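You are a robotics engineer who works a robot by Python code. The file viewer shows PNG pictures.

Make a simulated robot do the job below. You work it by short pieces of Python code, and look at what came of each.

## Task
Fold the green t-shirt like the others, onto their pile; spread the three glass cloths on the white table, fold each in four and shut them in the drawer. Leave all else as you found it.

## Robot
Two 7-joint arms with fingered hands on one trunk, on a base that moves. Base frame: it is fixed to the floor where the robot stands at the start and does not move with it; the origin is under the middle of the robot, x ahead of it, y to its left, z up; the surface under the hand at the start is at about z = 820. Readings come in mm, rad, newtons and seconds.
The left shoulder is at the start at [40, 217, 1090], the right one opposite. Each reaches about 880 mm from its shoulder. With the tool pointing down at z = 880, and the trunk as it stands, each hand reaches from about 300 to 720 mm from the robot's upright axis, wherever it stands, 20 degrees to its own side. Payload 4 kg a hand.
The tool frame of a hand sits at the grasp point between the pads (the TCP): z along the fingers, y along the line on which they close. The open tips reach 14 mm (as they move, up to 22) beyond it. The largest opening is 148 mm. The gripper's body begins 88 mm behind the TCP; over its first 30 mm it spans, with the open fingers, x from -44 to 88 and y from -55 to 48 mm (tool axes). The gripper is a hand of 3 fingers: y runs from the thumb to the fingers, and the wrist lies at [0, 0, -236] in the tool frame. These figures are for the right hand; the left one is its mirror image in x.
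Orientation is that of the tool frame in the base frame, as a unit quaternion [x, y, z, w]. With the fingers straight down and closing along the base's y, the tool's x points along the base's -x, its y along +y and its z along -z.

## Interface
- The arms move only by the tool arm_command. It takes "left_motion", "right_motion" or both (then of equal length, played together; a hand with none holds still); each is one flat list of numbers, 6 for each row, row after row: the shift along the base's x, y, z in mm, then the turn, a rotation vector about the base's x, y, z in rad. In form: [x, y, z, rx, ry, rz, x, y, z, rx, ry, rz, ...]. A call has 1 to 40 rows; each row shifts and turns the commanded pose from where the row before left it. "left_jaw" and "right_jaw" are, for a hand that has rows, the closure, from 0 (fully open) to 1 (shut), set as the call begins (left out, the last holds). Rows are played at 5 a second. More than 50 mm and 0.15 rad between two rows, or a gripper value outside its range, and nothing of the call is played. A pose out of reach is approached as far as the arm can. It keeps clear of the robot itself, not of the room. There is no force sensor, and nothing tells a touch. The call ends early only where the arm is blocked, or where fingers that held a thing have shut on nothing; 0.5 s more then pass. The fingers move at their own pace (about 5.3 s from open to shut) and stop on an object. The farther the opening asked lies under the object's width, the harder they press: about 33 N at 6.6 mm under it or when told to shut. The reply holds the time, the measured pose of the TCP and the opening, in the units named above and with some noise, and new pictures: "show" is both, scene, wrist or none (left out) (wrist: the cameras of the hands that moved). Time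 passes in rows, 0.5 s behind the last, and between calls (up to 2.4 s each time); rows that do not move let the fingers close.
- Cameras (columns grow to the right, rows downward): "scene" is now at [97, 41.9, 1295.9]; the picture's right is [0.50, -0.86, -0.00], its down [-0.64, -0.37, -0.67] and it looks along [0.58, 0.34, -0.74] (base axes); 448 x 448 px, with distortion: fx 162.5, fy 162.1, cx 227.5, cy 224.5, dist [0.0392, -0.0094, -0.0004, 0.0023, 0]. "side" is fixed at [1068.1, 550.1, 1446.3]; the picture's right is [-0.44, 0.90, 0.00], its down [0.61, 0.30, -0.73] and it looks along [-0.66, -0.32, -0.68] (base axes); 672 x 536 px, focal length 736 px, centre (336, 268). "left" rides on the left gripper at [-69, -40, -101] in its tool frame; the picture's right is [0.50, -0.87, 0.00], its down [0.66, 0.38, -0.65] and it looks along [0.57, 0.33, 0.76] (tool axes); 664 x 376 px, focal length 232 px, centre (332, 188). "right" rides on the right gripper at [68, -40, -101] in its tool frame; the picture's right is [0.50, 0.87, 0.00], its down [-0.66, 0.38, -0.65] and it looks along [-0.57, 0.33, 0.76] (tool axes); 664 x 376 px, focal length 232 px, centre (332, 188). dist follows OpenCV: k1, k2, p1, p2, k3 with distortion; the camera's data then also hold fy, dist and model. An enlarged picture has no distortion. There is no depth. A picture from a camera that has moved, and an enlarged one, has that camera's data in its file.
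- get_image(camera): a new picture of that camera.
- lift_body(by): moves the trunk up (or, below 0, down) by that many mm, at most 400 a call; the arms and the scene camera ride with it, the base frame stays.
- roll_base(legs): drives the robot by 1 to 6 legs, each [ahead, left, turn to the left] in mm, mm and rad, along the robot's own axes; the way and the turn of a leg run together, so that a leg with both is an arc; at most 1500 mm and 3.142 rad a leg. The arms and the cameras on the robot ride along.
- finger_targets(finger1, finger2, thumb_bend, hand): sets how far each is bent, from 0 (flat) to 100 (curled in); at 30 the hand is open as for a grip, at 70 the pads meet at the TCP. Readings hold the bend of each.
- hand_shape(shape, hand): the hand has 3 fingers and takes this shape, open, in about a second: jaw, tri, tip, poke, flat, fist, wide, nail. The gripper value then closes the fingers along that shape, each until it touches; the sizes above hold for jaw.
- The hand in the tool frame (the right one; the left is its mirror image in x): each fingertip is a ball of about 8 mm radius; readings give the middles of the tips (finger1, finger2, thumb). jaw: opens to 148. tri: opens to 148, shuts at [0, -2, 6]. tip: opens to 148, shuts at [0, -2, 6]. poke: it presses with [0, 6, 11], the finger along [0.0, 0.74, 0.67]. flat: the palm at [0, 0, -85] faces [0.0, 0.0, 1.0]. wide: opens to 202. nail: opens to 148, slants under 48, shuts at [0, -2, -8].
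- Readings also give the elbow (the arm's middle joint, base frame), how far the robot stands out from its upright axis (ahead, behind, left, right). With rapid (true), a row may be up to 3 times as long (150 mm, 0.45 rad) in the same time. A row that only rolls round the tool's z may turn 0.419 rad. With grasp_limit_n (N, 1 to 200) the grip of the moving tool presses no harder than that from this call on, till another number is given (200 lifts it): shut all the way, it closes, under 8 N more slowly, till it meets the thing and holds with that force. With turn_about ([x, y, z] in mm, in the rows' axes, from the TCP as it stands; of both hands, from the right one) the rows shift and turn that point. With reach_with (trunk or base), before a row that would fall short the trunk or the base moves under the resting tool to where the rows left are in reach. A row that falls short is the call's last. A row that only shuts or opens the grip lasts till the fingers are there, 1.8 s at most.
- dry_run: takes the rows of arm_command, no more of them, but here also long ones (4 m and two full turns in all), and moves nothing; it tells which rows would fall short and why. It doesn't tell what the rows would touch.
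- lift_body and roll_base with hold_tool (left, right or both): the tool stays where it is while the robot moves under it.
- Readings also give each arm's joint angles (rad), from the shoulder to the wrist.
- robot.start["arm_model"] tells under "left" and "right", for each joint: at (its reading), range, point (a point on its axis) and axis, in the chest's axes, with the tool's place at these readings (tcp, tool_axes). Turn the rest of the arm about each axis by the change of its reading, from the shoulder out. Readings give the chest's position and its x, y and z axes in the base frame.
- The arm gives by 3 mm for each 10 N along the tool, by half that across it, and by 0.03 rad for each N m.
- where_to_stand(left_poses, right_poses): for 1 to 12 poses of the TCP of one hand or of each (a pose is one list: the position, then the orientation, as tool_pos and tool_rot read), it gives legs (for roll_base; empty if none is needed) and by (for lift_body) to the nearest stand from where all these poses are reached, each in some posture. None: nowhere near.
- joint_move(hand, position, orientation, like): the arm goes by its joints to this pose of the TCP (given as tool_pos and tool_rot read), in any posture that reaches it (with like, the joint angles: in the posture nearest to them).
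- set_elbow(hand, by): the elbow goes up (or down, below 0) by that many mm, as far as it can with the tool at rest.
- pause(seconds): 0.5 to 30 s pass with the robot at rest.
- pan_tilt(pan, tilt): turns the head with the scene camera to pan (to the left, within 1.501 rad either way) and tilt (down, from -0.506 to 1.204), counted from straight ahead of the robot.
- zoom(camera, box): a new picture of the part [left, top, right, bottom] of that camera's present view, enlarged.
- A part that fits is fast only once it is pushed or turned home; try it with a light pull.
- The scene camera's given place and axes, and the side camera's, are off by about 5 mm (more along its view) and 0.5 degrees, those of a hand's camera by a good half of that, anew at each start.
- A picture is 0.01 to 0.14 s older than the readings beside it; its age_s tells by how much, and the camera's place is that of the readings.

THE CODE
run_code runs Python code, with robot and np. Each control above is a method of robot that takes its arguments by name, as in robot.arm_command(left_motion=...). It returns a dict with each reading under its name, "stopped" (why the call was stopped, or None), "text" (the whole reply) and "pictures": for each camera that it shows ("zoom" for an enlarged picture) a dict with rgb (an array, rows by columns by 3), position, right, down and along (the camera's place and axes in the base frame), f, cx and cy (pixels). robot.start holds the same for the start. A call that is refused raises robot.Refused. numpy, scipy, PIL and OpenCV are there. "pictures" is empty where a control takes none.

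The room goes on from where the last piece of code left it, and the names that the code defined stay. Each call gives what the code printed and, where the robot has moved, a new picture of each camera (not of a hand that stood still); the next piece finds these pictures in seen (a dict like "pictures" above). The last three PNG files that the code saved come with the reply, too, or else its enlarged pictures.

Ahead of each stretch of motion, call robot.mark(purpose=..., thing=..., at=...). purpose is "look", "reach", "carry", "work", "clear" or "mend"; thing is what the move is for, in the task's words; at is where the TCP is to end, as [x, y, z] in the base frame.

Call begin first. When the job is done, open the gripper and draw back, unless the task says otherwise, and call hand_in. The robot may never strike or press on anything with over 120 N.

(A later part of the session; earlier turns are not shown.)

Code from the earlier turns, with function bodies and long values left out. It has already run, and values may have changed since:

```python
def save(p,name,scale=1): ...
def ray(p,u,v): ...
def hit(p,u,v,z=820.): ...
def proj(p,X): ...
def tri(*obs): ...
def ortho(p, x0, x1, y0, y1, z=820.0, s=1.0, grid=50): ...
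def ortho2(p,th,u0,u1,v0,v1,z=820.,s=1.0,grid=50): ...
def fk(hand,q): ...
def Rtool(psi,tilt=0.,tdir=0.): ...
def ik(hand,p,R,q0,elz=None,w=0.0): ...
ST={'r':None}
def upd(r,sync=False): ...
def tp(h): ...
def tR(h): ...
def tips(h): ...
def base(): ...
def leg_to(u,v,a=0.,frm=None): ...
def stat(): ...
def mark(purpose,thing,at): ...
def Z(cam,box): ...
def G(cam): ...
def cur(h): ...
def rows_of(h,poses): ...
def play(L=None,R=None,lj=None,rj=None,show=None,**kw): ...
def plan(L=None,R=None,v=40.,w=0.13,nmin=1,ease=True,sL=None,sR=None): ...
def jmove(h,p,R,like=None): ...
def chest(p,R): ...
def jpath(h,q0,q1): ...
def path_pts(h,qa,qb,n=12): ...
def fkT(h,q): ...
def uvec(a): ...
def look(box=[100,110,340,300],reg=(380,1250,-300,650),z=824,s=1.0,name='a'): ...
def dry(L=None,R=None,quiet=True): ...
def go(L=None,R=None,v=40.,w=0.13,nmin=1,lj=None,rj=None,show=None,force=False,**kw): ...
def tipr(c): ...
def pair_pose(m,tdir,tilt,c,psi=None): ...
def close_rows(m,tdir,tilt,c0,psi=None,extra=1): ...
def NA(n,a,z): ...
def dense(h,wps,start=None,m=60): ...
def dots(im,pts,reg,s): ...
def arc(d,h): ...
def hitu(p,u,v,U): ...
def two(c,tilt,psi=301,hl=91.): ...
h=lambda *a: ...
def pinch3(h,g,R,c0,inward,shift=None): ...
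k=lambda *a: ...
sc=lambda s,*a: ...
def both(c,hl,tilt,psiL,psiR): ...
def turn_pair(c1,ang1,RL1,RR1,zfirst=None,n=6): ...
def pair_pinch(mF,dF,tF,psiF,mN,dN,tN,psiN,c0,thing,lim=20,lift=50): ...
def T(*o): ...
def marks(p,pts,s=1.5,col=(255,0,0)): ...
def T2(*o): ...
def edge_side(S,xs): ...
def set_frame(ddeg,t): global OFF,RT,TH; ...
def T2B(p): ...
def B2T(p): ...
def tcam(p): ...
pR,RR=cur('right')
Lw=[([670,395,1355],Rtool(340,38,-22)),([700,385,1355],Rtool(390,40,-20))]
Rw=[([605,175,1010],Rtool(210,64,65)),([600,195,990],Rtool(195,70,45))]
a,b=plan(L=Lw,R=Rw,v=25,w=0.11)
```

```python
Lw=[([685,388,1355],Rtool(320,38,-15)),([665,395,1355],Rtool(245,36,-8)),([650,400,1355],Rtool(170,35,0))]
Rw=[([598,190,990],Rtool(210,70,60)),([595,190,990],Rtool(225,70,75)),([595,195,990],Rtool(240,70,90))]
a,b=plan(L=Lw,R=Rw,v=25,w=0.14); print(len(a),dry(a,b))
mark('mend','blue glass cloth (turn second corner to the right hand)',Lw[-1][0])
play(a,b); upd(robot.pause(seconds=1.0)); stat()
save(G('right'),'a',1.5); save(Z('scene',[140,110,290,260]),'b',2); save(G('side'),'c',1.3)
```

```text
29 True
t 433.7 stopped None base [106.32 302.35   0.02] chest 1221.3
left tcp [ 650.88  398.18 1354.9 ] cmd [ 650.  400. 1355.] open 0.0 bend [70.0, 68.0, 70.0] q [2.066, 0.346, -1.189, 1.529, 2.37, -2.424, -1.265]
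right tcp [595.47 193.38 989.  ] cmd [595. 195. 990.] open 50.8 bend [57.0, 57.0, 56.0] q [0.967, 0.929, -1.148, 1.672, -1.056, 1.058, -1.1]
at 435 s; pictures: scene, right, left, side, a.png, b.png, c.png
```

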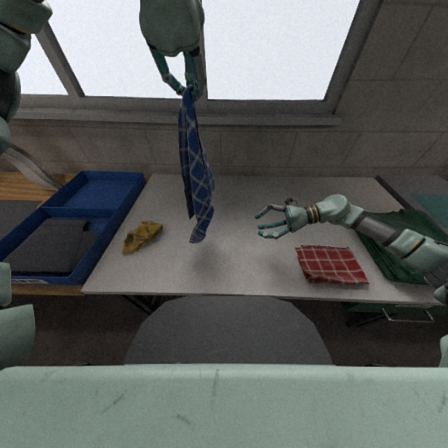

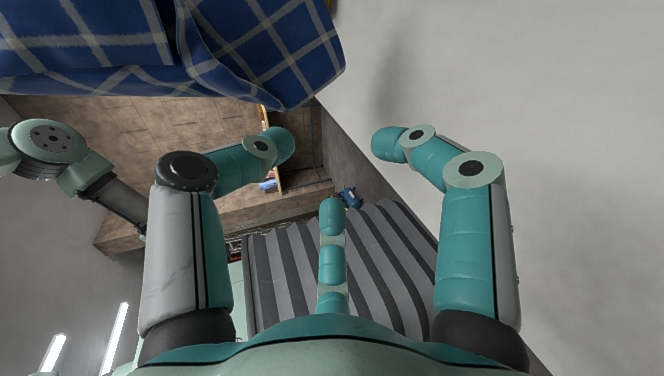

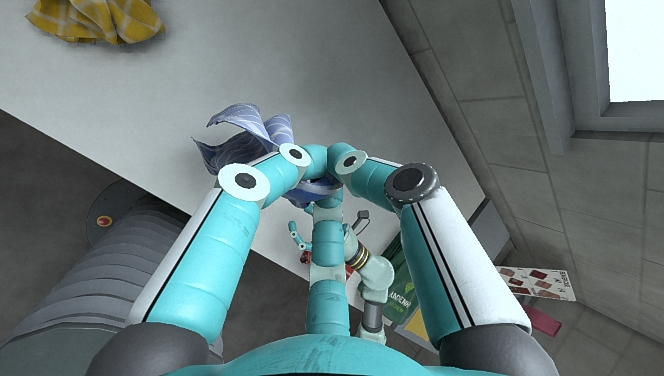

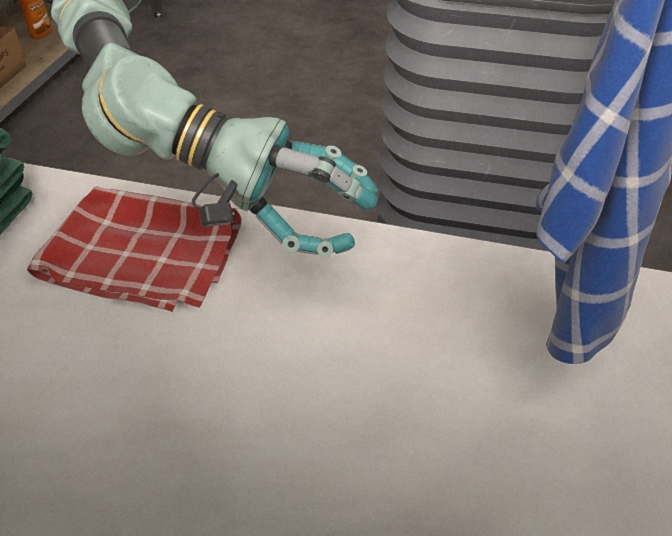

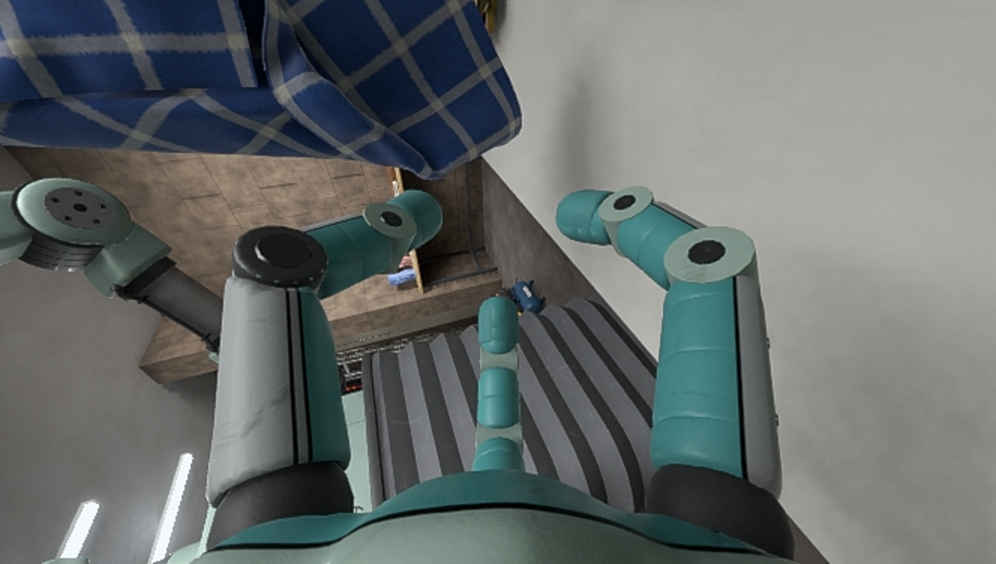

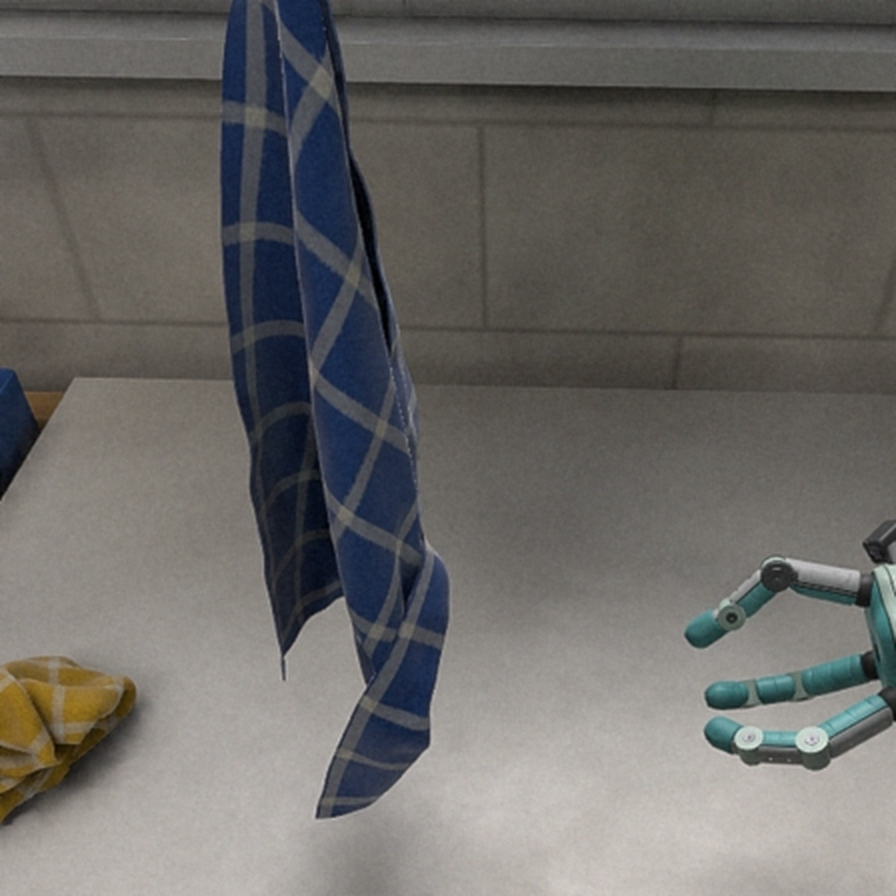

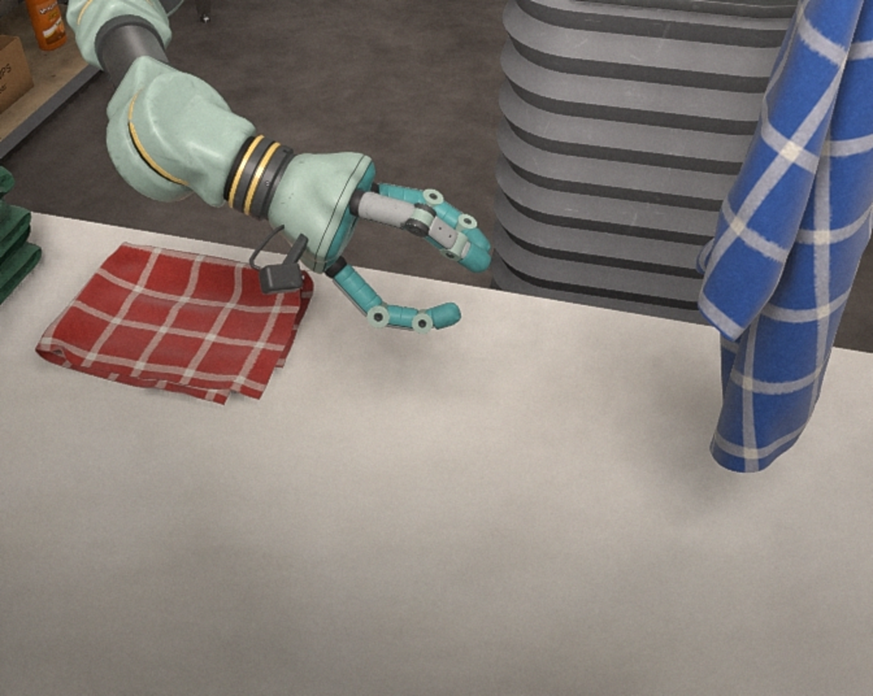

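```python
bl=Z('left',[180,85,320,200]); bs=Z('scene',[165,165,235,250]); br=Z('right',[120,0,380,140])
save(bl,'a',1.5); save(bs,'b',2); save(br,'c',1.5)
```

```text
at 436 s; pictures: a.png, b.png, c.png
```

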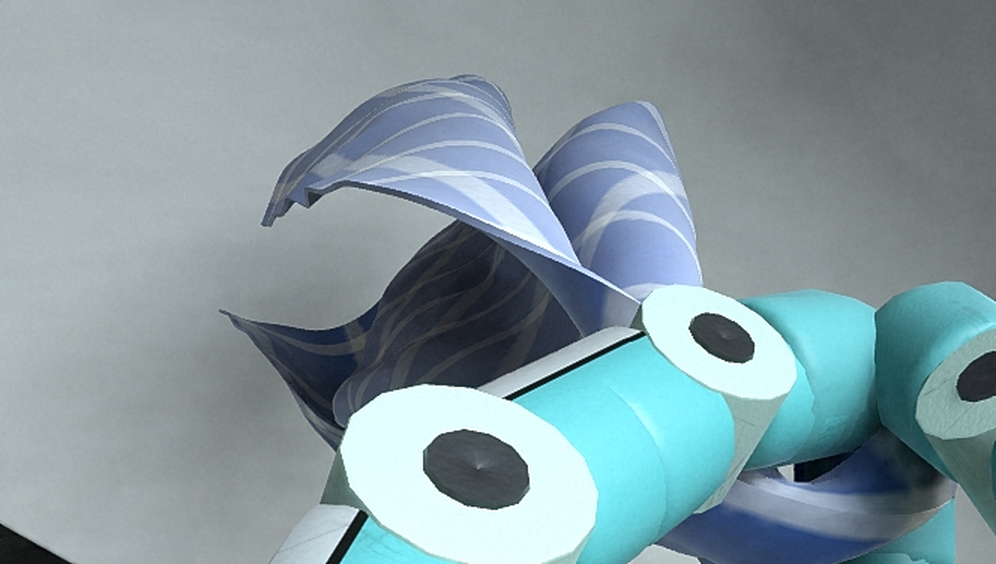

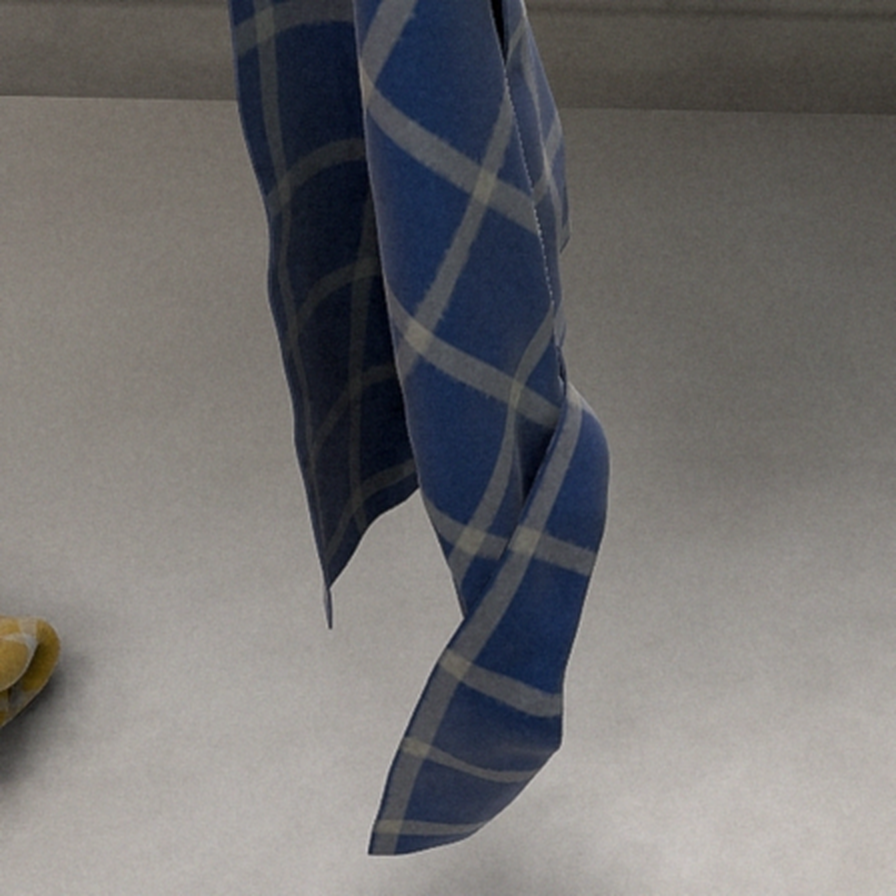

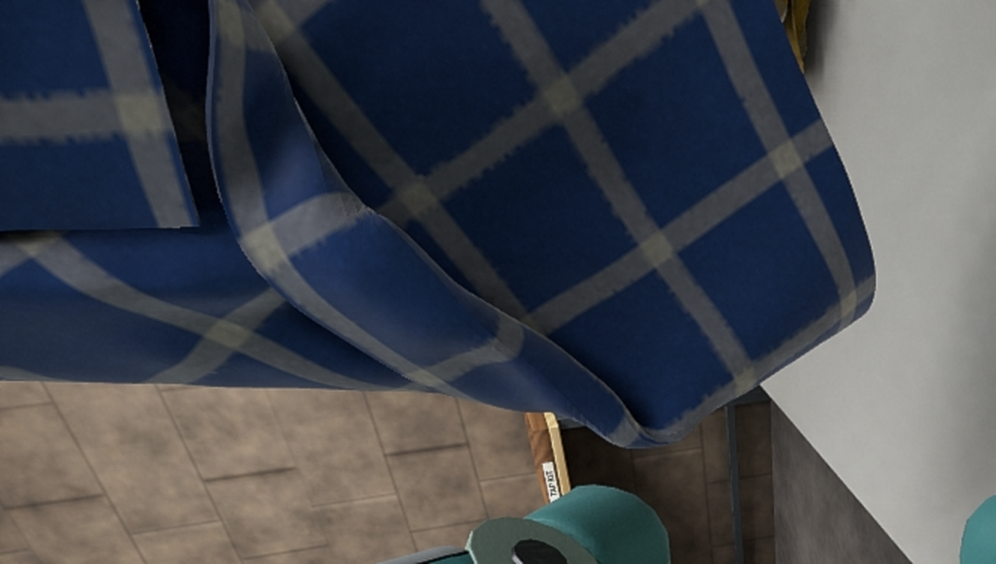

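```python
print('P3',T2((bs,2,330,628),(bl,1.5,265,224)))
print('P3 bend',T2((bs,2,400,500),(bl,1.5,470,76)))
print('P0',T2((bs,2,370,853),(bl,1.5,222,312)))
print('P1',T2((bs,2,565,345),(br,1.5,199,225)))
print('lobe',T2((bs,2,560,748),(br,1.5,640,445)))
for name,R_,p in [('a',Rtool(230,28,50),[630,430,1355]),('b',Rtool(245,30,65),[620,450,1355]),('c',Rtool(250,35,80),[600,480,1355])]:
    a,b=plan(L=[(p,R_)],v=25,w=0.12); print(name,len(a),dry(a,None))
```

```text
P3 (array([604.3, 458.3, 970.6]), [0.5, 0.5])
P3 bend (array([698.7, 445.8, 943.5]), [6.1, 6.1])
P0 (array([558.9, 448.3, 897.2]), [0.2, 0.2])
P1 (array([ 626.7,  368.6, 1079.6]), [1.7, 1.7])
lobe (array([551.4, 372.4, 979.2]), [3.7, 3.7])
a 10 True
b 12 True
dry: left hand would fall short: row 11, 12, 13 (row 11: joint 5 at its end (1 is at the shoulder); short by 6.0 mm and 0.087 rad; another posture of the arm reaches the last pose; with reach_with the robot looks for a place from which the rows are in reach)
left 
c 13 False
at 436 s; pictures: scene, side
```

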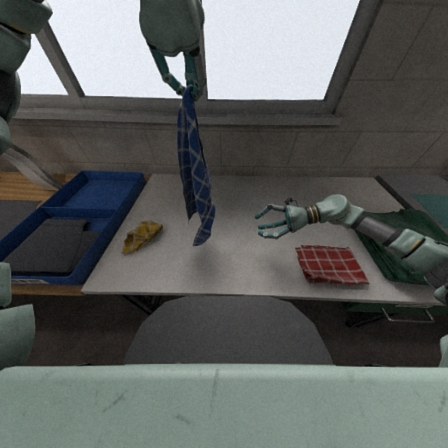

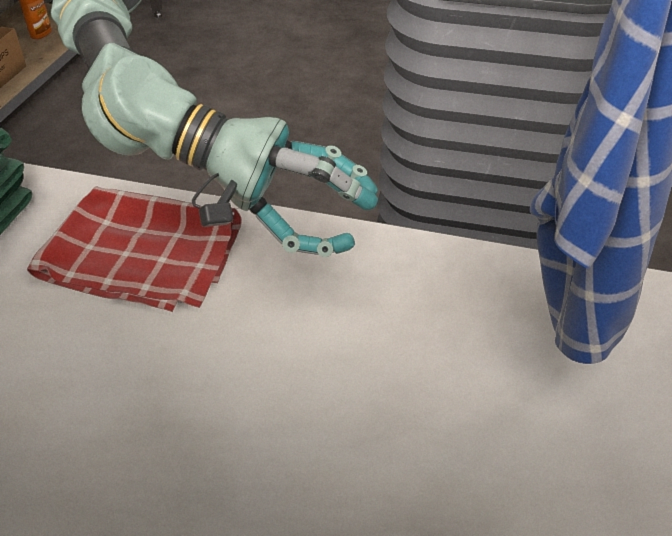

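```python
Lw=[([645,445,1355],Rtool(247,30,66))]
Rw=[([515,270,1020],Rtool(278,70,72))]
a,b=plan(L=Lw,R=Rw,v=22,w=0.09); print(len(a)); assert dry(a,b)
mark('reach','blue glass cloth (second corner)',Rw[-1][0])
play(a,b); upd(robot.pause(seconds=2.0)); stat()
bl=Z('left',[180,40,420,200]); bs=Z('scene',[160,165,250,260]); br=G('right')
save(bl,'a',1.5); save(bs,'b',2); save(br,'c',1.5)
```

```text
16
t 442.3 stopped None base [106.32 302.35   0.02] chest 1221.3
left tcp [ 647.76  442.34 1355.4 ] cmd [ 645.  445. 1355.] open 0.0 bend [71.0, 68.0, 70.0] q [2.407, 0.075, -1.977, 1.038, 2.862, -2.468, -0.368]
right tcp [ 515.77  267.94 1019.5 ] cmd [ 515.  270. 1020.] open 50.8 bend [57.0, 57.0, 56.0] q [0.922, 1.002, -1.241, 2.33, -2.154, 0.471, -0.506]
at 442 s; pictures: scene, right, left, side, a.png, b.png, c.png
```

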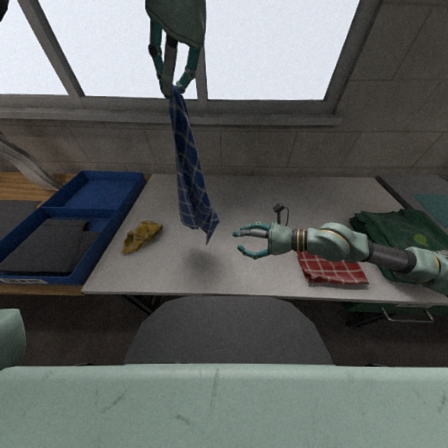

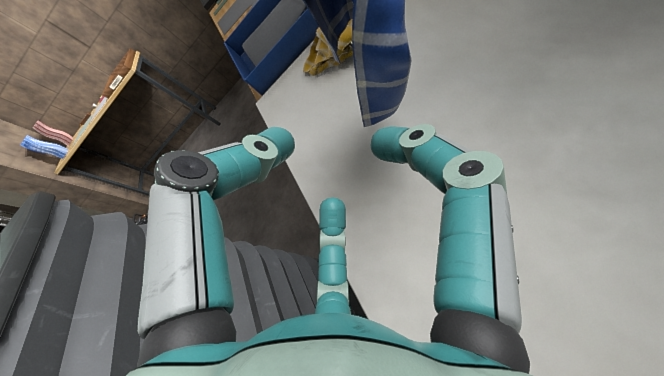

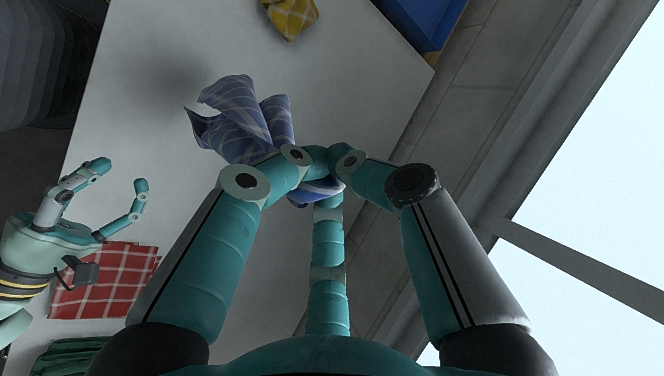

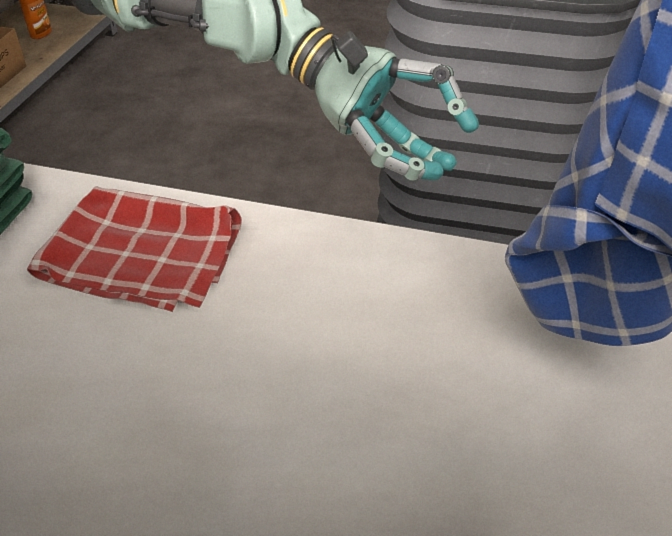

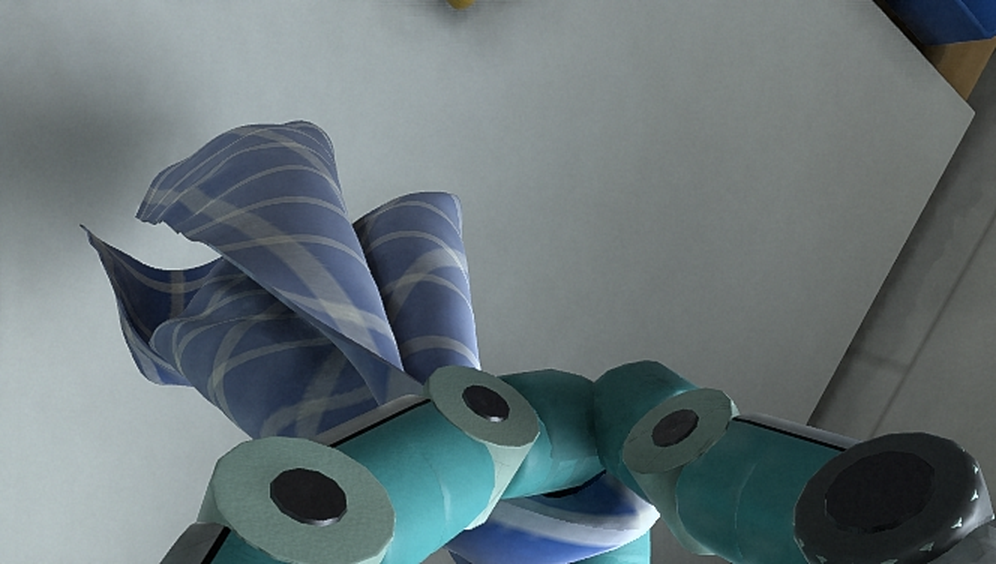

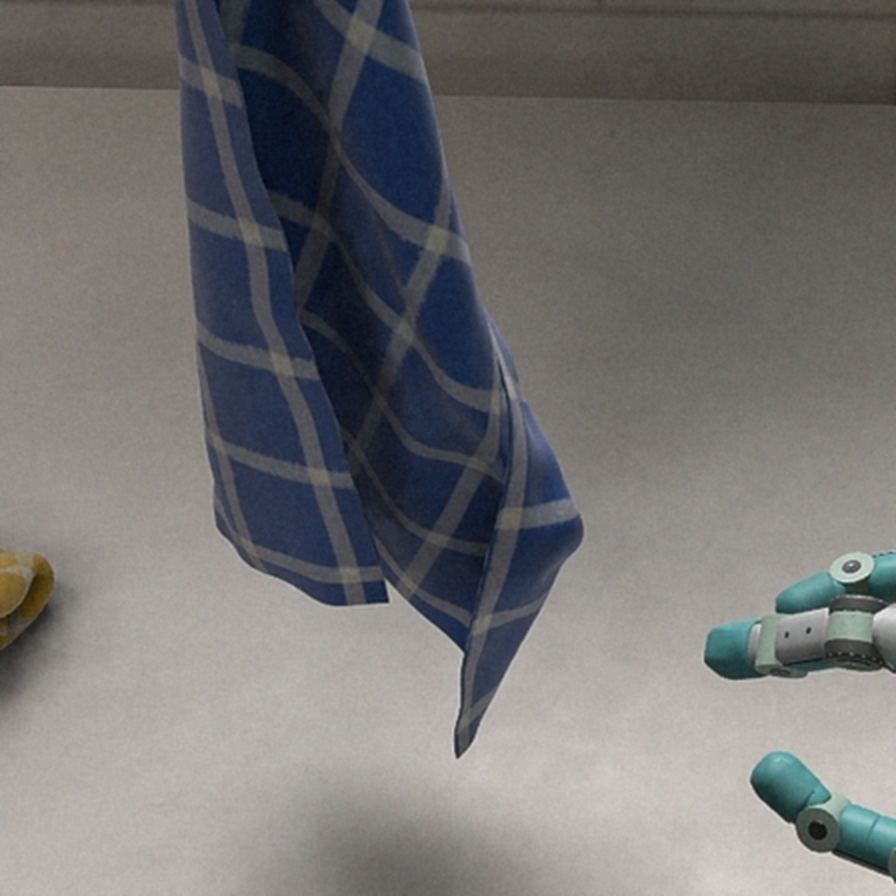

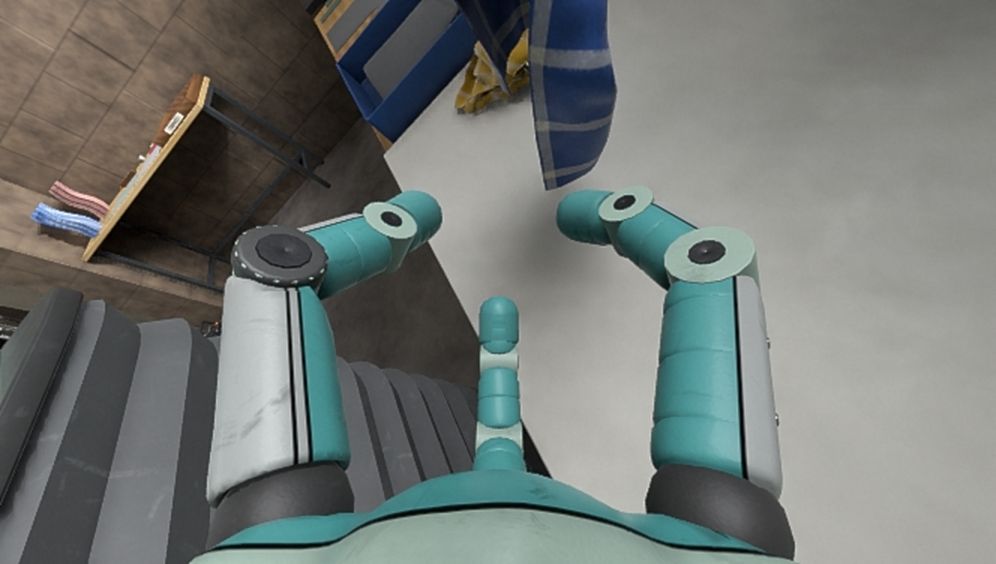

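```python
print('P3',T2((bs,2,388,601),(bl,1.5,137,216),(br,1.5,507,92)), T2((bs,2,388,601),(bl,1.5,137,216)))
print('P3 bend',T2((bs,2,225,535),(bl,1.5,300,122)))
print('P0',T2((bs,2,458,757),(bl,1.5,81,226),(br,1.5,546,190)))
print('lobe',T2((bs,2,583,535),(bl,1.5,155,382)))
bs2=Z('scene',[160,165,250,260]); save(bs2,'a',2)
br2=Z('right',[270,0,430,140]); save(br2,'b',1.5)
print(ST['r']['text'][:1500])
```

```text
P3 (array([580.7, 418.3, 974.5]), [1.4, 2.2, 1.0]) (array([579.6, 418.3, 976.4]), [1.6, 1.6])
P3 bend (array([633.2, 497.7, 952.4]), [2.0, 2.0])
P0 (array([558.9, 395.3, 901.4]), [1.0, 2.2, 1.5])
lobe (array([611.7, 344.5, 980.9]), [0.4, 0.4])
clock: 442.3
left_tool_pos: [545.5, 553.4, 1355.4]
left_tool_rot: [0.954, -0.14, 0.045, -0.26]
left_opening: 0.0
left_shape: jaw
left_bend: [71.0, 68.0, 70.0]
left_fingertips: [[-3.5, 4.3, 8.0], [8.5, 6.9, 7.5], [0.1, -4.5, 8.2]]
left_joint angles: [2.407, 0.075, -1.977, 1.038, 2.862, -2.468, -0.368]
left_elbow: [280.0, 593.0, 1486.0]
right_tool_pos: [444.7, 359.3, 1019.5]
right_tool_rot: [0.808, 0.124, 0.167, -0.551]
right_opening: 50.8
right_shape: jaw
right_bend: [57.0, 57.0, 56.0]
right_fingertips: [[28.6, 15.5, 6.0], [-29.2, 15.3, 6.2], [-0.4, -32.7, 6.8]]
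right_joint angles: [0.922, 1.002, -1.241, 2.33, -2.154, 0.471, -0.506]
right_elbow: [348.0, -132.0, 1096.0]
trunk travel left (down, up): [-392.0, 113.0]
robot x, y, heading: [35.3, 324.4, 0.193]
stands out: [580.0, 280.0, 290.0, 580.0]
chest position: [37.8, 323.7, 1221.3]
chest axes: [[0.9812, 0.1928, -0.0041], [-0.1928, 0.9812, 0.0013], [0.0042, -0.0005, 1.0]]
head pan, tilt: [0.0, 0.848]
at 444 s; pictures: a.png, b.png
```

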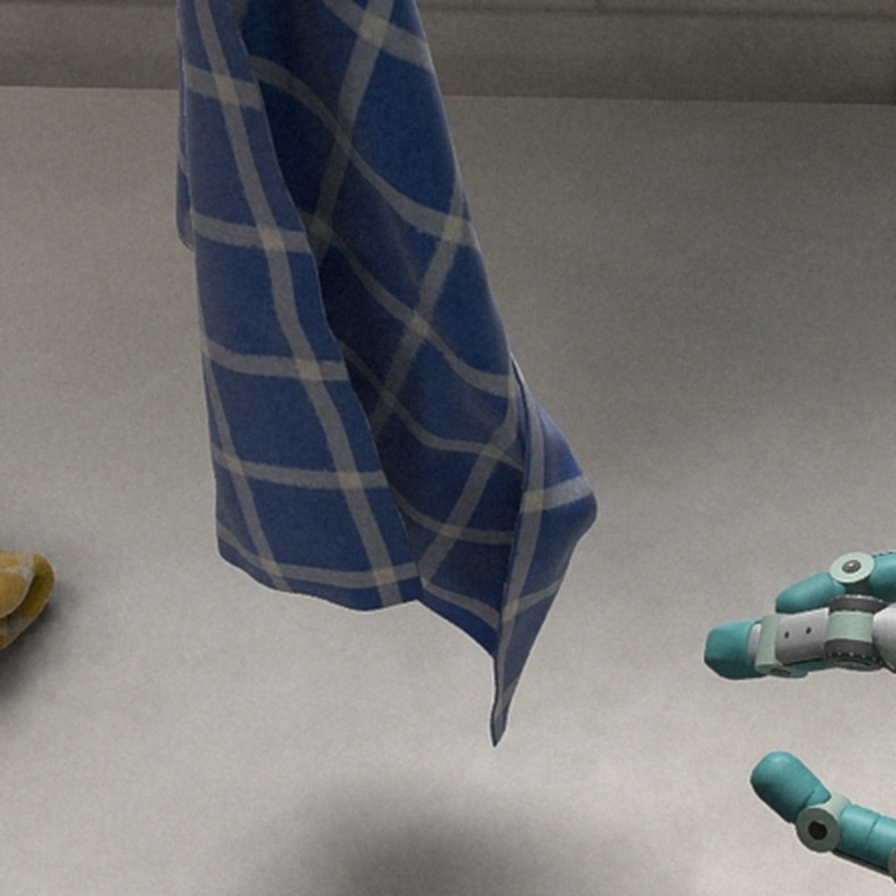

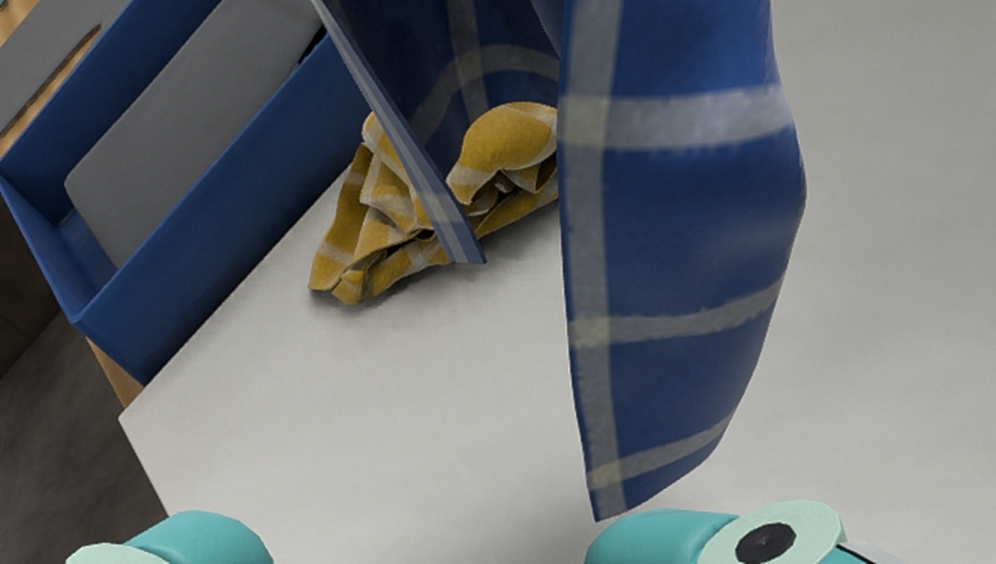

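```python
def bluemask_tip(p):
    im=p['rgb'].astype(int); m=(im[...,2]-im[...,0]>25)&(im[...,2]>im[...,1]+8)
    ys,xs=np.nonzero(m); return xs[ys>ys.max()-4].mean().round(1), ys.max()
for i in range(5):
    upd(robot.pause(seconds=0.8)); print(bluemask_tip(Z('scene',[160,165,250,260])))
bl=Z('left',[180,40,420,200]); bs=Z('scene',[160,165,250,260]); br=Z('right',[270,0,430,140])
save(bl,'a',1.5); save(bs,'b',2); save(br,'c',1.5)
```

```text
(np.float64(255.3), np.int64(332))
(np.float64(246.6), np.int64(342))
(np.float64(243.2), np.int64(347))
(np.float64(245.5), np.int64(346))
(np.float64(249.2), np.int64(343))
at 448 s; pictures: scene, side, a.png, b.png, c.png
```

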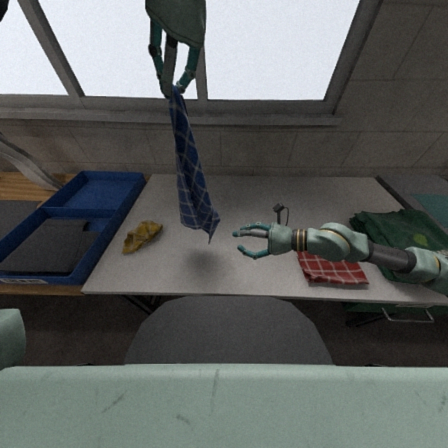

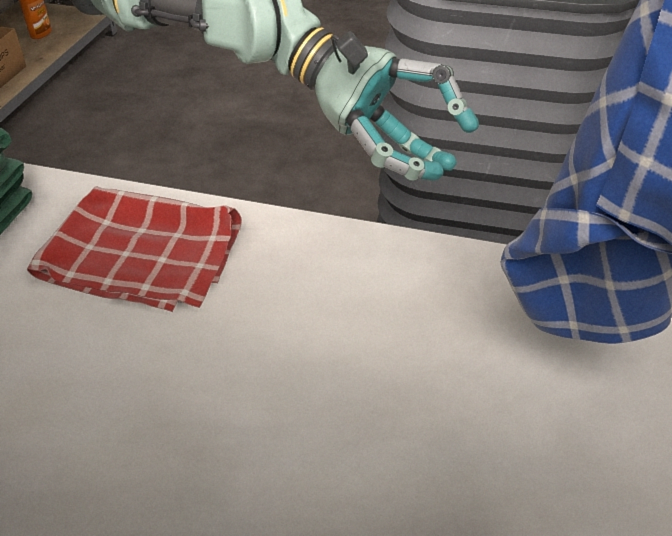

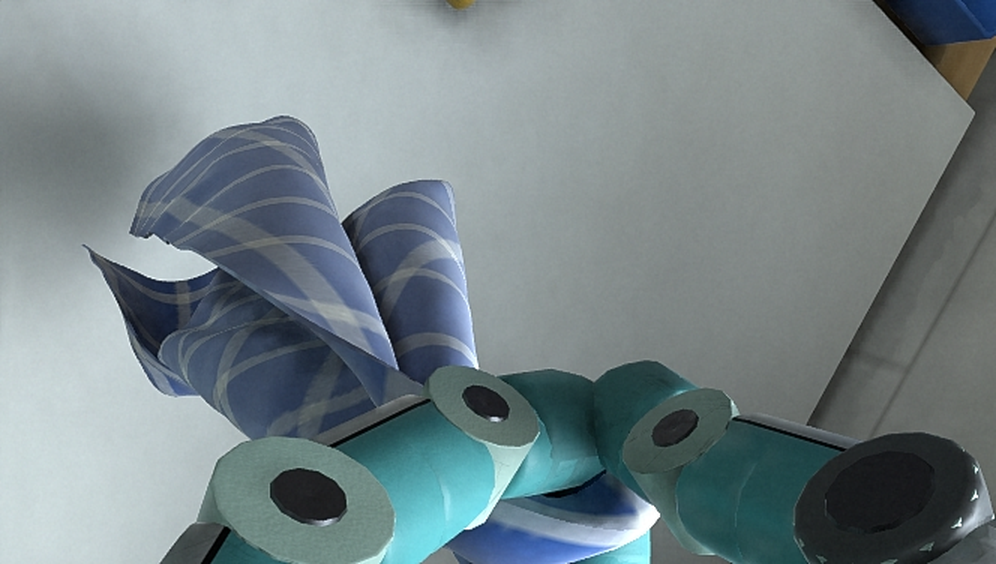

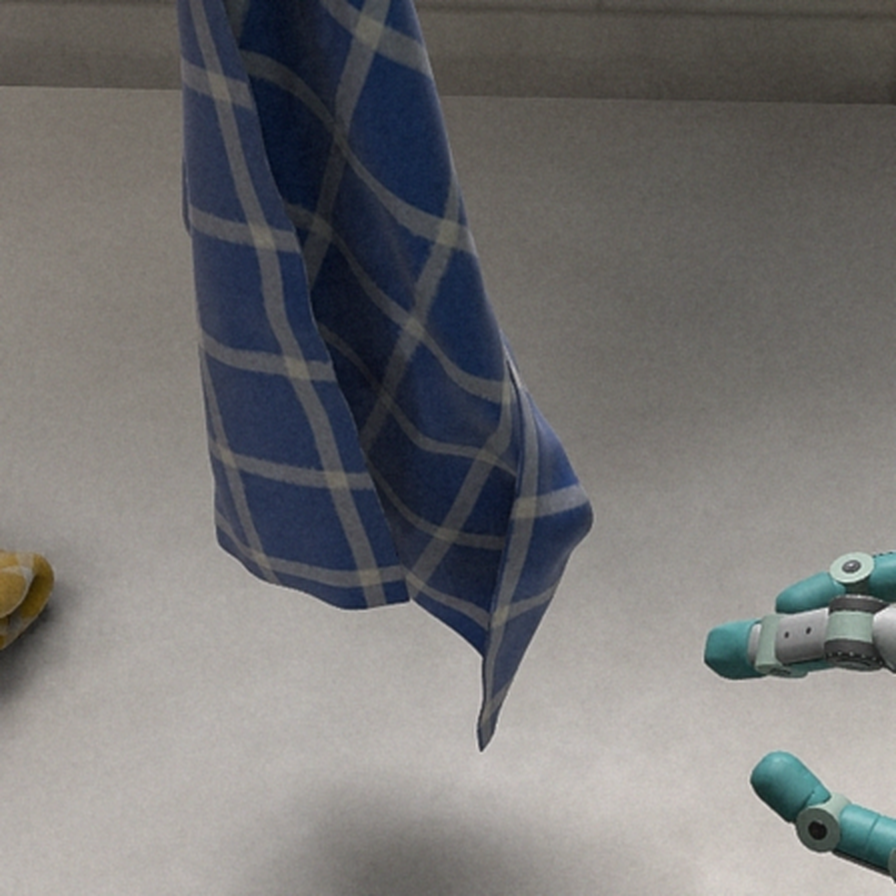

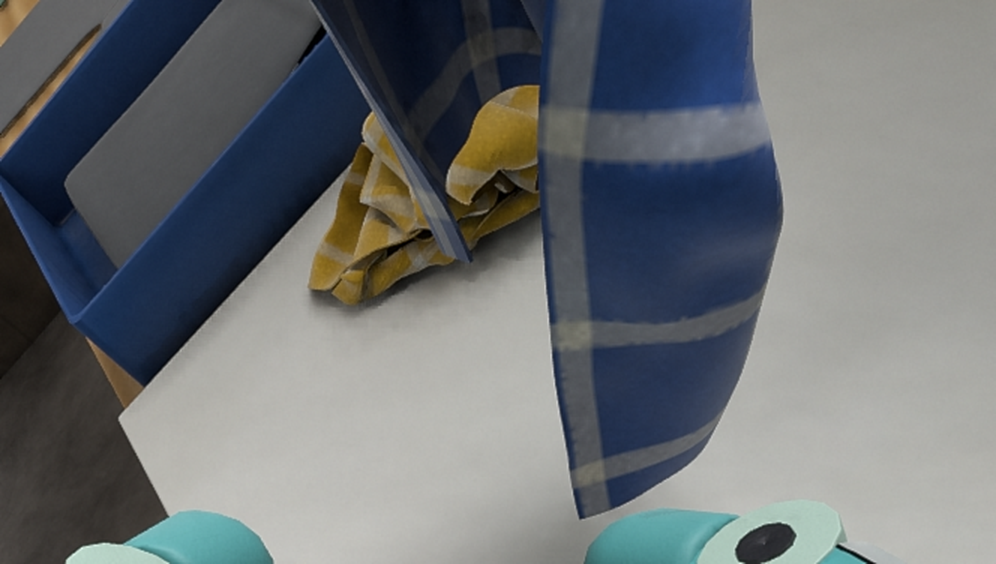

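```python
print('P3',T2((bs,2,409,601),(bl,1.5,131,233),(br,1.5,471,262)))
print('P3 x',T2((bs,2,372,580),(br,1.5,436,214)))
print('P3 x2',T2((bs,2,337,480),(br,1.5,366,95)))
print('bend',T2((bs,2,222,548),(bl,1.5,285,117)))
print('lobe edge',T2((bs,2,520,505),(br,1.5,562,135)))
print('lobe edge2',T2((bs,2,500,612),(br,1.5,572,335)))
print('P0',T2((bs,2,483,750),(bl,1.5,84,245),(br,1.5,581,518)))
print('lobe',T2((bs,2,592,522),(bl,1.5,165,394)))
```

```text
P3 (array([581.3, 409.6, 973.2]), [1.5, 2.3, 1.4])
P3 x (array([585. , 422.7, 981.4]), [1.1, 1.1])
P3 x2 (array([ 592.9,  430.6, 1016.7]), [8.8, 8.8])
bend (array([625.5, 496.5, 953.3]), [1.4, 1.4])
lobe edge (array([ 602.1,  366.1, 1005.7]), [1.5, 1.5])
lobe edge2 (array([586.9, 375.6, 961. ]), [1.3, 1.3])
P0 (array([562.9, 385.8, 900.8]), [1.1, 2.1, 1.3])
lobe (array([617.6, 340.9, 982.2]), [0.0, 0.0])
at 448 s; pictures: none, as the robot has not moved
```

```python
RC=Rtool(260,62,50); zt=RC[:,2]
pin=np.array([589,428,987.]); gC=pin-6*zt
Rw=[(gC-zt*90,Rtool(264,64,54)),(gC-zt*45,RC)]
a,b=plan(R=Rw+[(gC,RC)],v=25); assert dry(None,b)
mark('reach','blue glass cloth (second corner)',gC)
go(R=Rw,v=25,rj=0.72); stat()
br=G('right'); bs=Z('scene',[180,190,250,260]); bl=Z('left',[150,60,310,180])
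save(marks(br,[pin,[581.3,409.6,973.2]]),'a'); save(marks(bs,[pin,[581.3,409.6,973.2]],2),'b'); save(marks(bl,[pin,[581.3,409.6,973.2]]),'c')
```

```text
dry: right hand would fall short: row 4, 5, 6, 7, 9 (row 4: joint 5 at its end (1 is at the shoulder); short by 6.0 mm and 0.017 rad; another posture of the arm reaches the last pose; with reach_with the robot looks for a place from which the rows are in reach)
right 
Traceback (most recent call last):
  File "code130", line 4, in <module>
    a,b=plan(R=Rw+[(gC,RC)],v=25); assert dry(None,b)
                                          ~~~^^^^^^^^
AssertionError
at 448 s; pictures: scene, side
```

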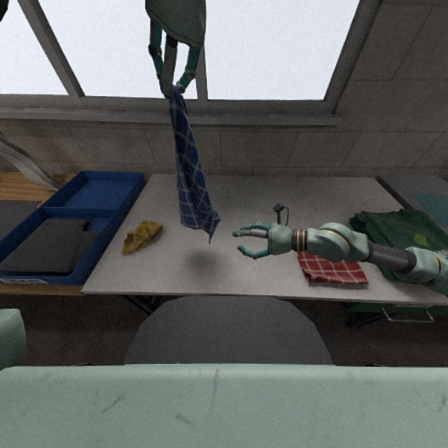

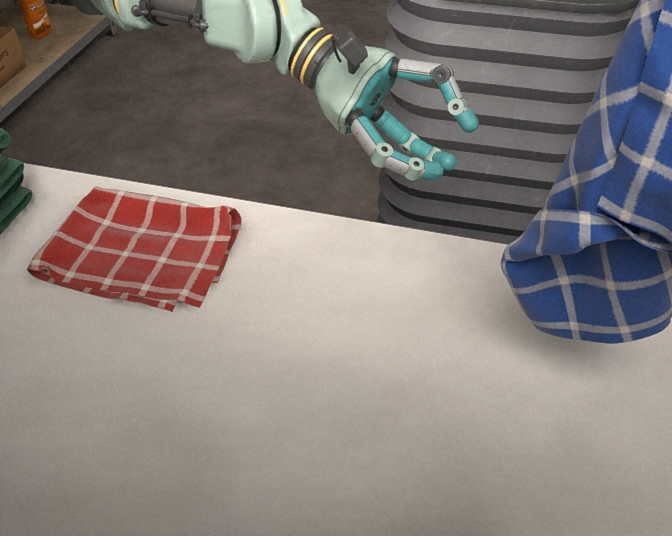

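```python
for td in (50,55,60,65):
  for tl in (45,55,62):
    RC=Rtool(td+210,tl,td); zt=RC[:,2]; gC=pin-6*zt
    Rw=[(gC-zt*85,Rtool(td+213,tl+2,td+4)),(gC-zt*45,RC)]
    a,b=plan(R=Rw+[(gC,RC)],v=25)
    import io,contextlib
    with contextlib.redirect_stdout(io.StringIO()): ok=dry(None,b)
    print(td,tl,ok)
```

```text
50 45 True
50 55 False
50 62 False
55 45 True
55 55 False
55 62 False
60 45 True
60 55 True
60 62 True
65 45 True
65 55 True
65 62 True
at 448 s; pictures: scene, side
```

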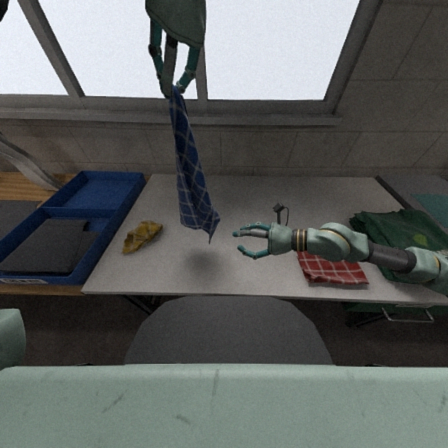

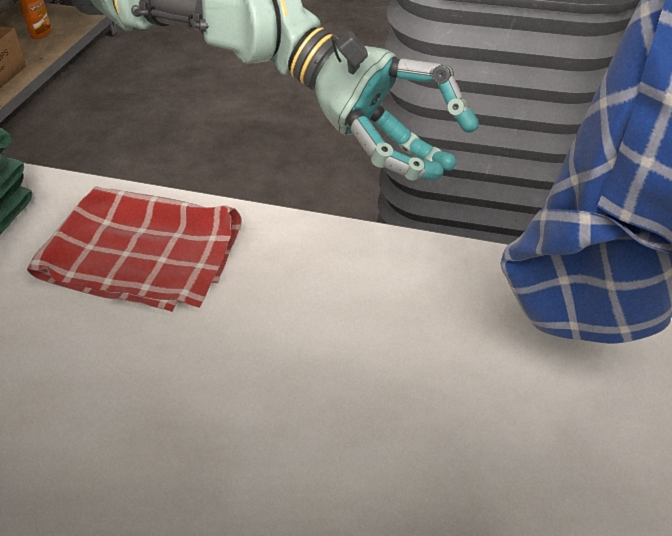

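```python
td,tl=50,45
RC=Rtool(td+210,tl,td); zt=RC[:,2]; gC=pin-6*zt
Rw=[(gC-zt*85,Rtool(td+213,tl+2,td+4)),(gC-zt*45,RC)]
mark('reach','blue glass cloth (second corner)',gC)
go(R=Rw,v=25,rj=0.72); stat()
br=G('right'); bs=Z('scene',[180,190,250,260]); bl=Z('left',[150,60,310,180])
save(marks(br,[pin,[581.3,409.6,973.2]]),'a'); save(marks(bs,[pin,[581.3,409.6,973.2]],2),'b'); save(marks(bl,[pin,[581.3,409.6,973.2]]),'c')
```

```text
t 449.8 stopped None base [106.32 302.35   0.02] chest 1220.3
left tcp [ 647.79  443.14 1355.3 ] cmd [ 645.  445. 1355.] open 0.0 bend [71.0, 68.0, 70.0] q [2.41, 0.073, -1.979, 1.037, 2.866, -2.471, -0.368]
right tcp [ 565.49  398.95 1022.9 ] cmd [ 565.82  400.37 1023.06] open 41.4 bend [59.0, 59.0, 59.0] q [1.304, 0.342, -1.375, 2.19, -2.831, 1.588, -0.033]
at 450 s; pictures: scene, right, side, a.png, b.png, c.png
```

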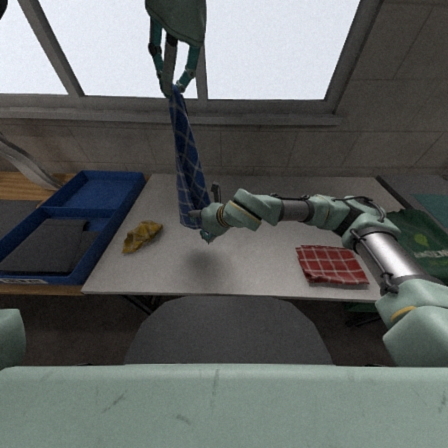

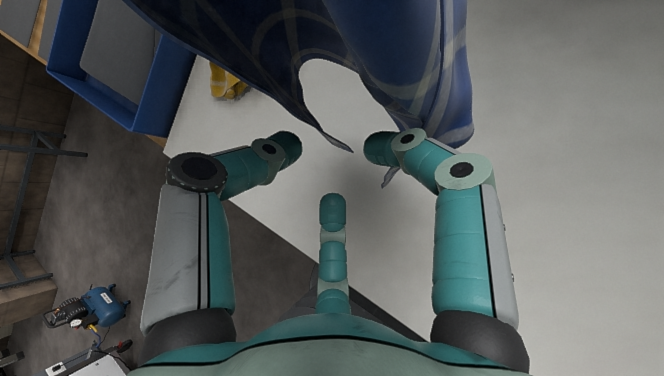

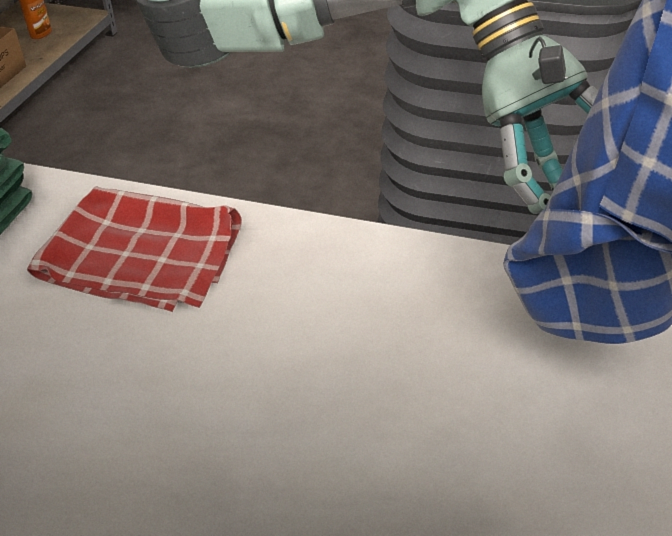

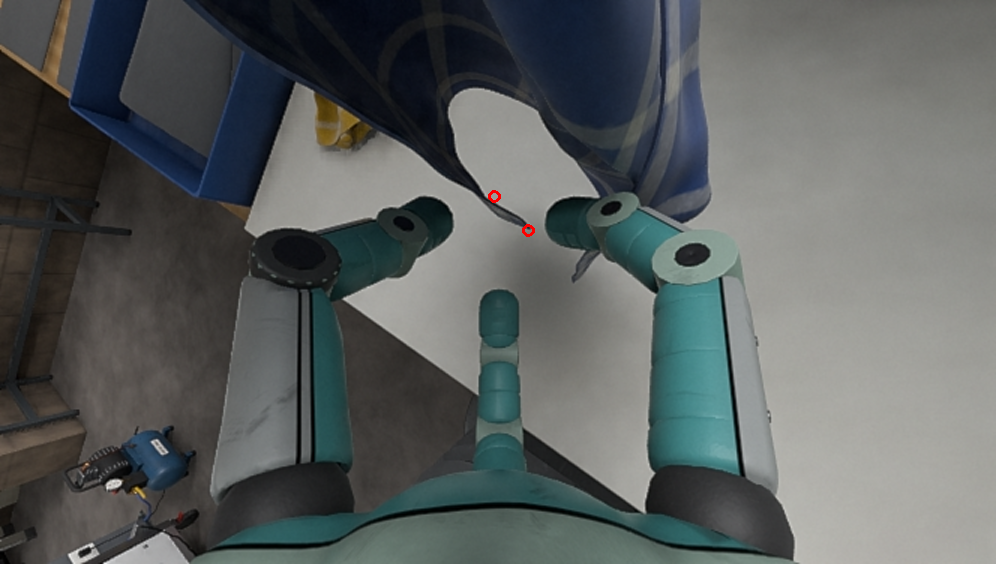

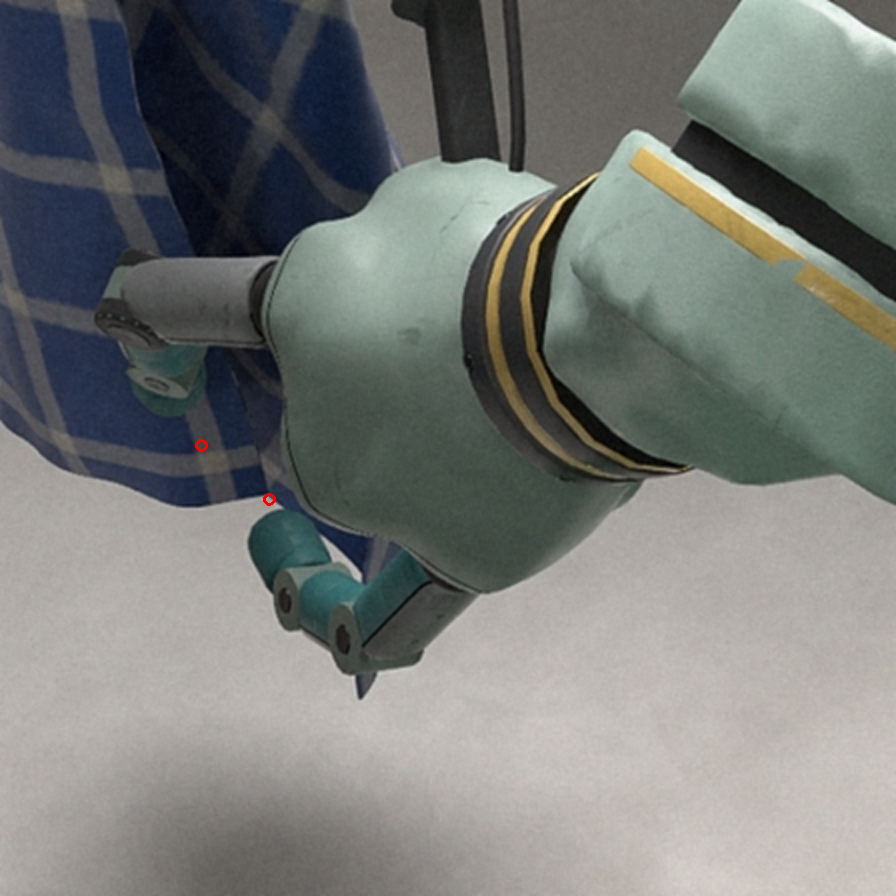

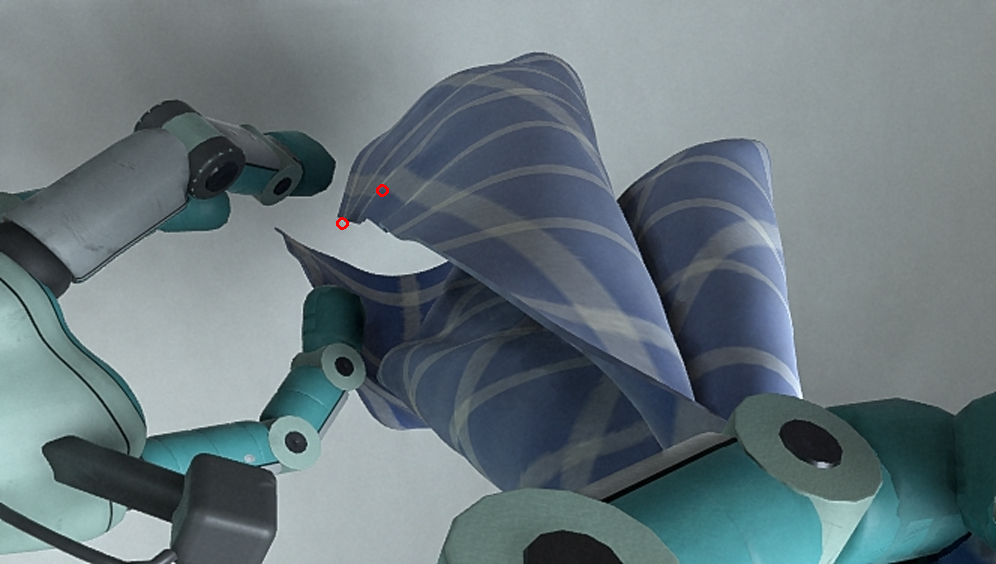

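```python
pin=np.array([587.5,430,988.]); gC=pin-6*zt
go(R=[gC],v=15); save(G('right'),'a',1.5)
mark('work','blue glass cloth (pinch second corner)',gC)
play(None,[(gC,RC)]*8,rj=1,grasp_limit_n=18); stat()
save(G('right'),'b',1.5); save(Z('left',[150,60,310,180]),'c',1.5)
```

```text
t 455.7 stopped None base [106.32 302.35   0.02] chest 1220.3
left tcp [ 647.76  443.55 1355.3 ] cmd [ 645.  445. 1355.] open 0.0 bend [71.0, 68.0, 70.0] q [2.409, 0.073, -1.979, 1.037, 2.866, -2.47, -0.368]
right tcp [585.04 425.54 991.3 ] cmd [584.77 426.75 992.24] open 0.0 bend [68.0, 70.0, 70.0] q [1.243, 0.281, -1.403, 2.058, -2.866, 1.504, -0.056]
at 456 s; pictures: scene, right, side, a.png, b.png, c.png
```

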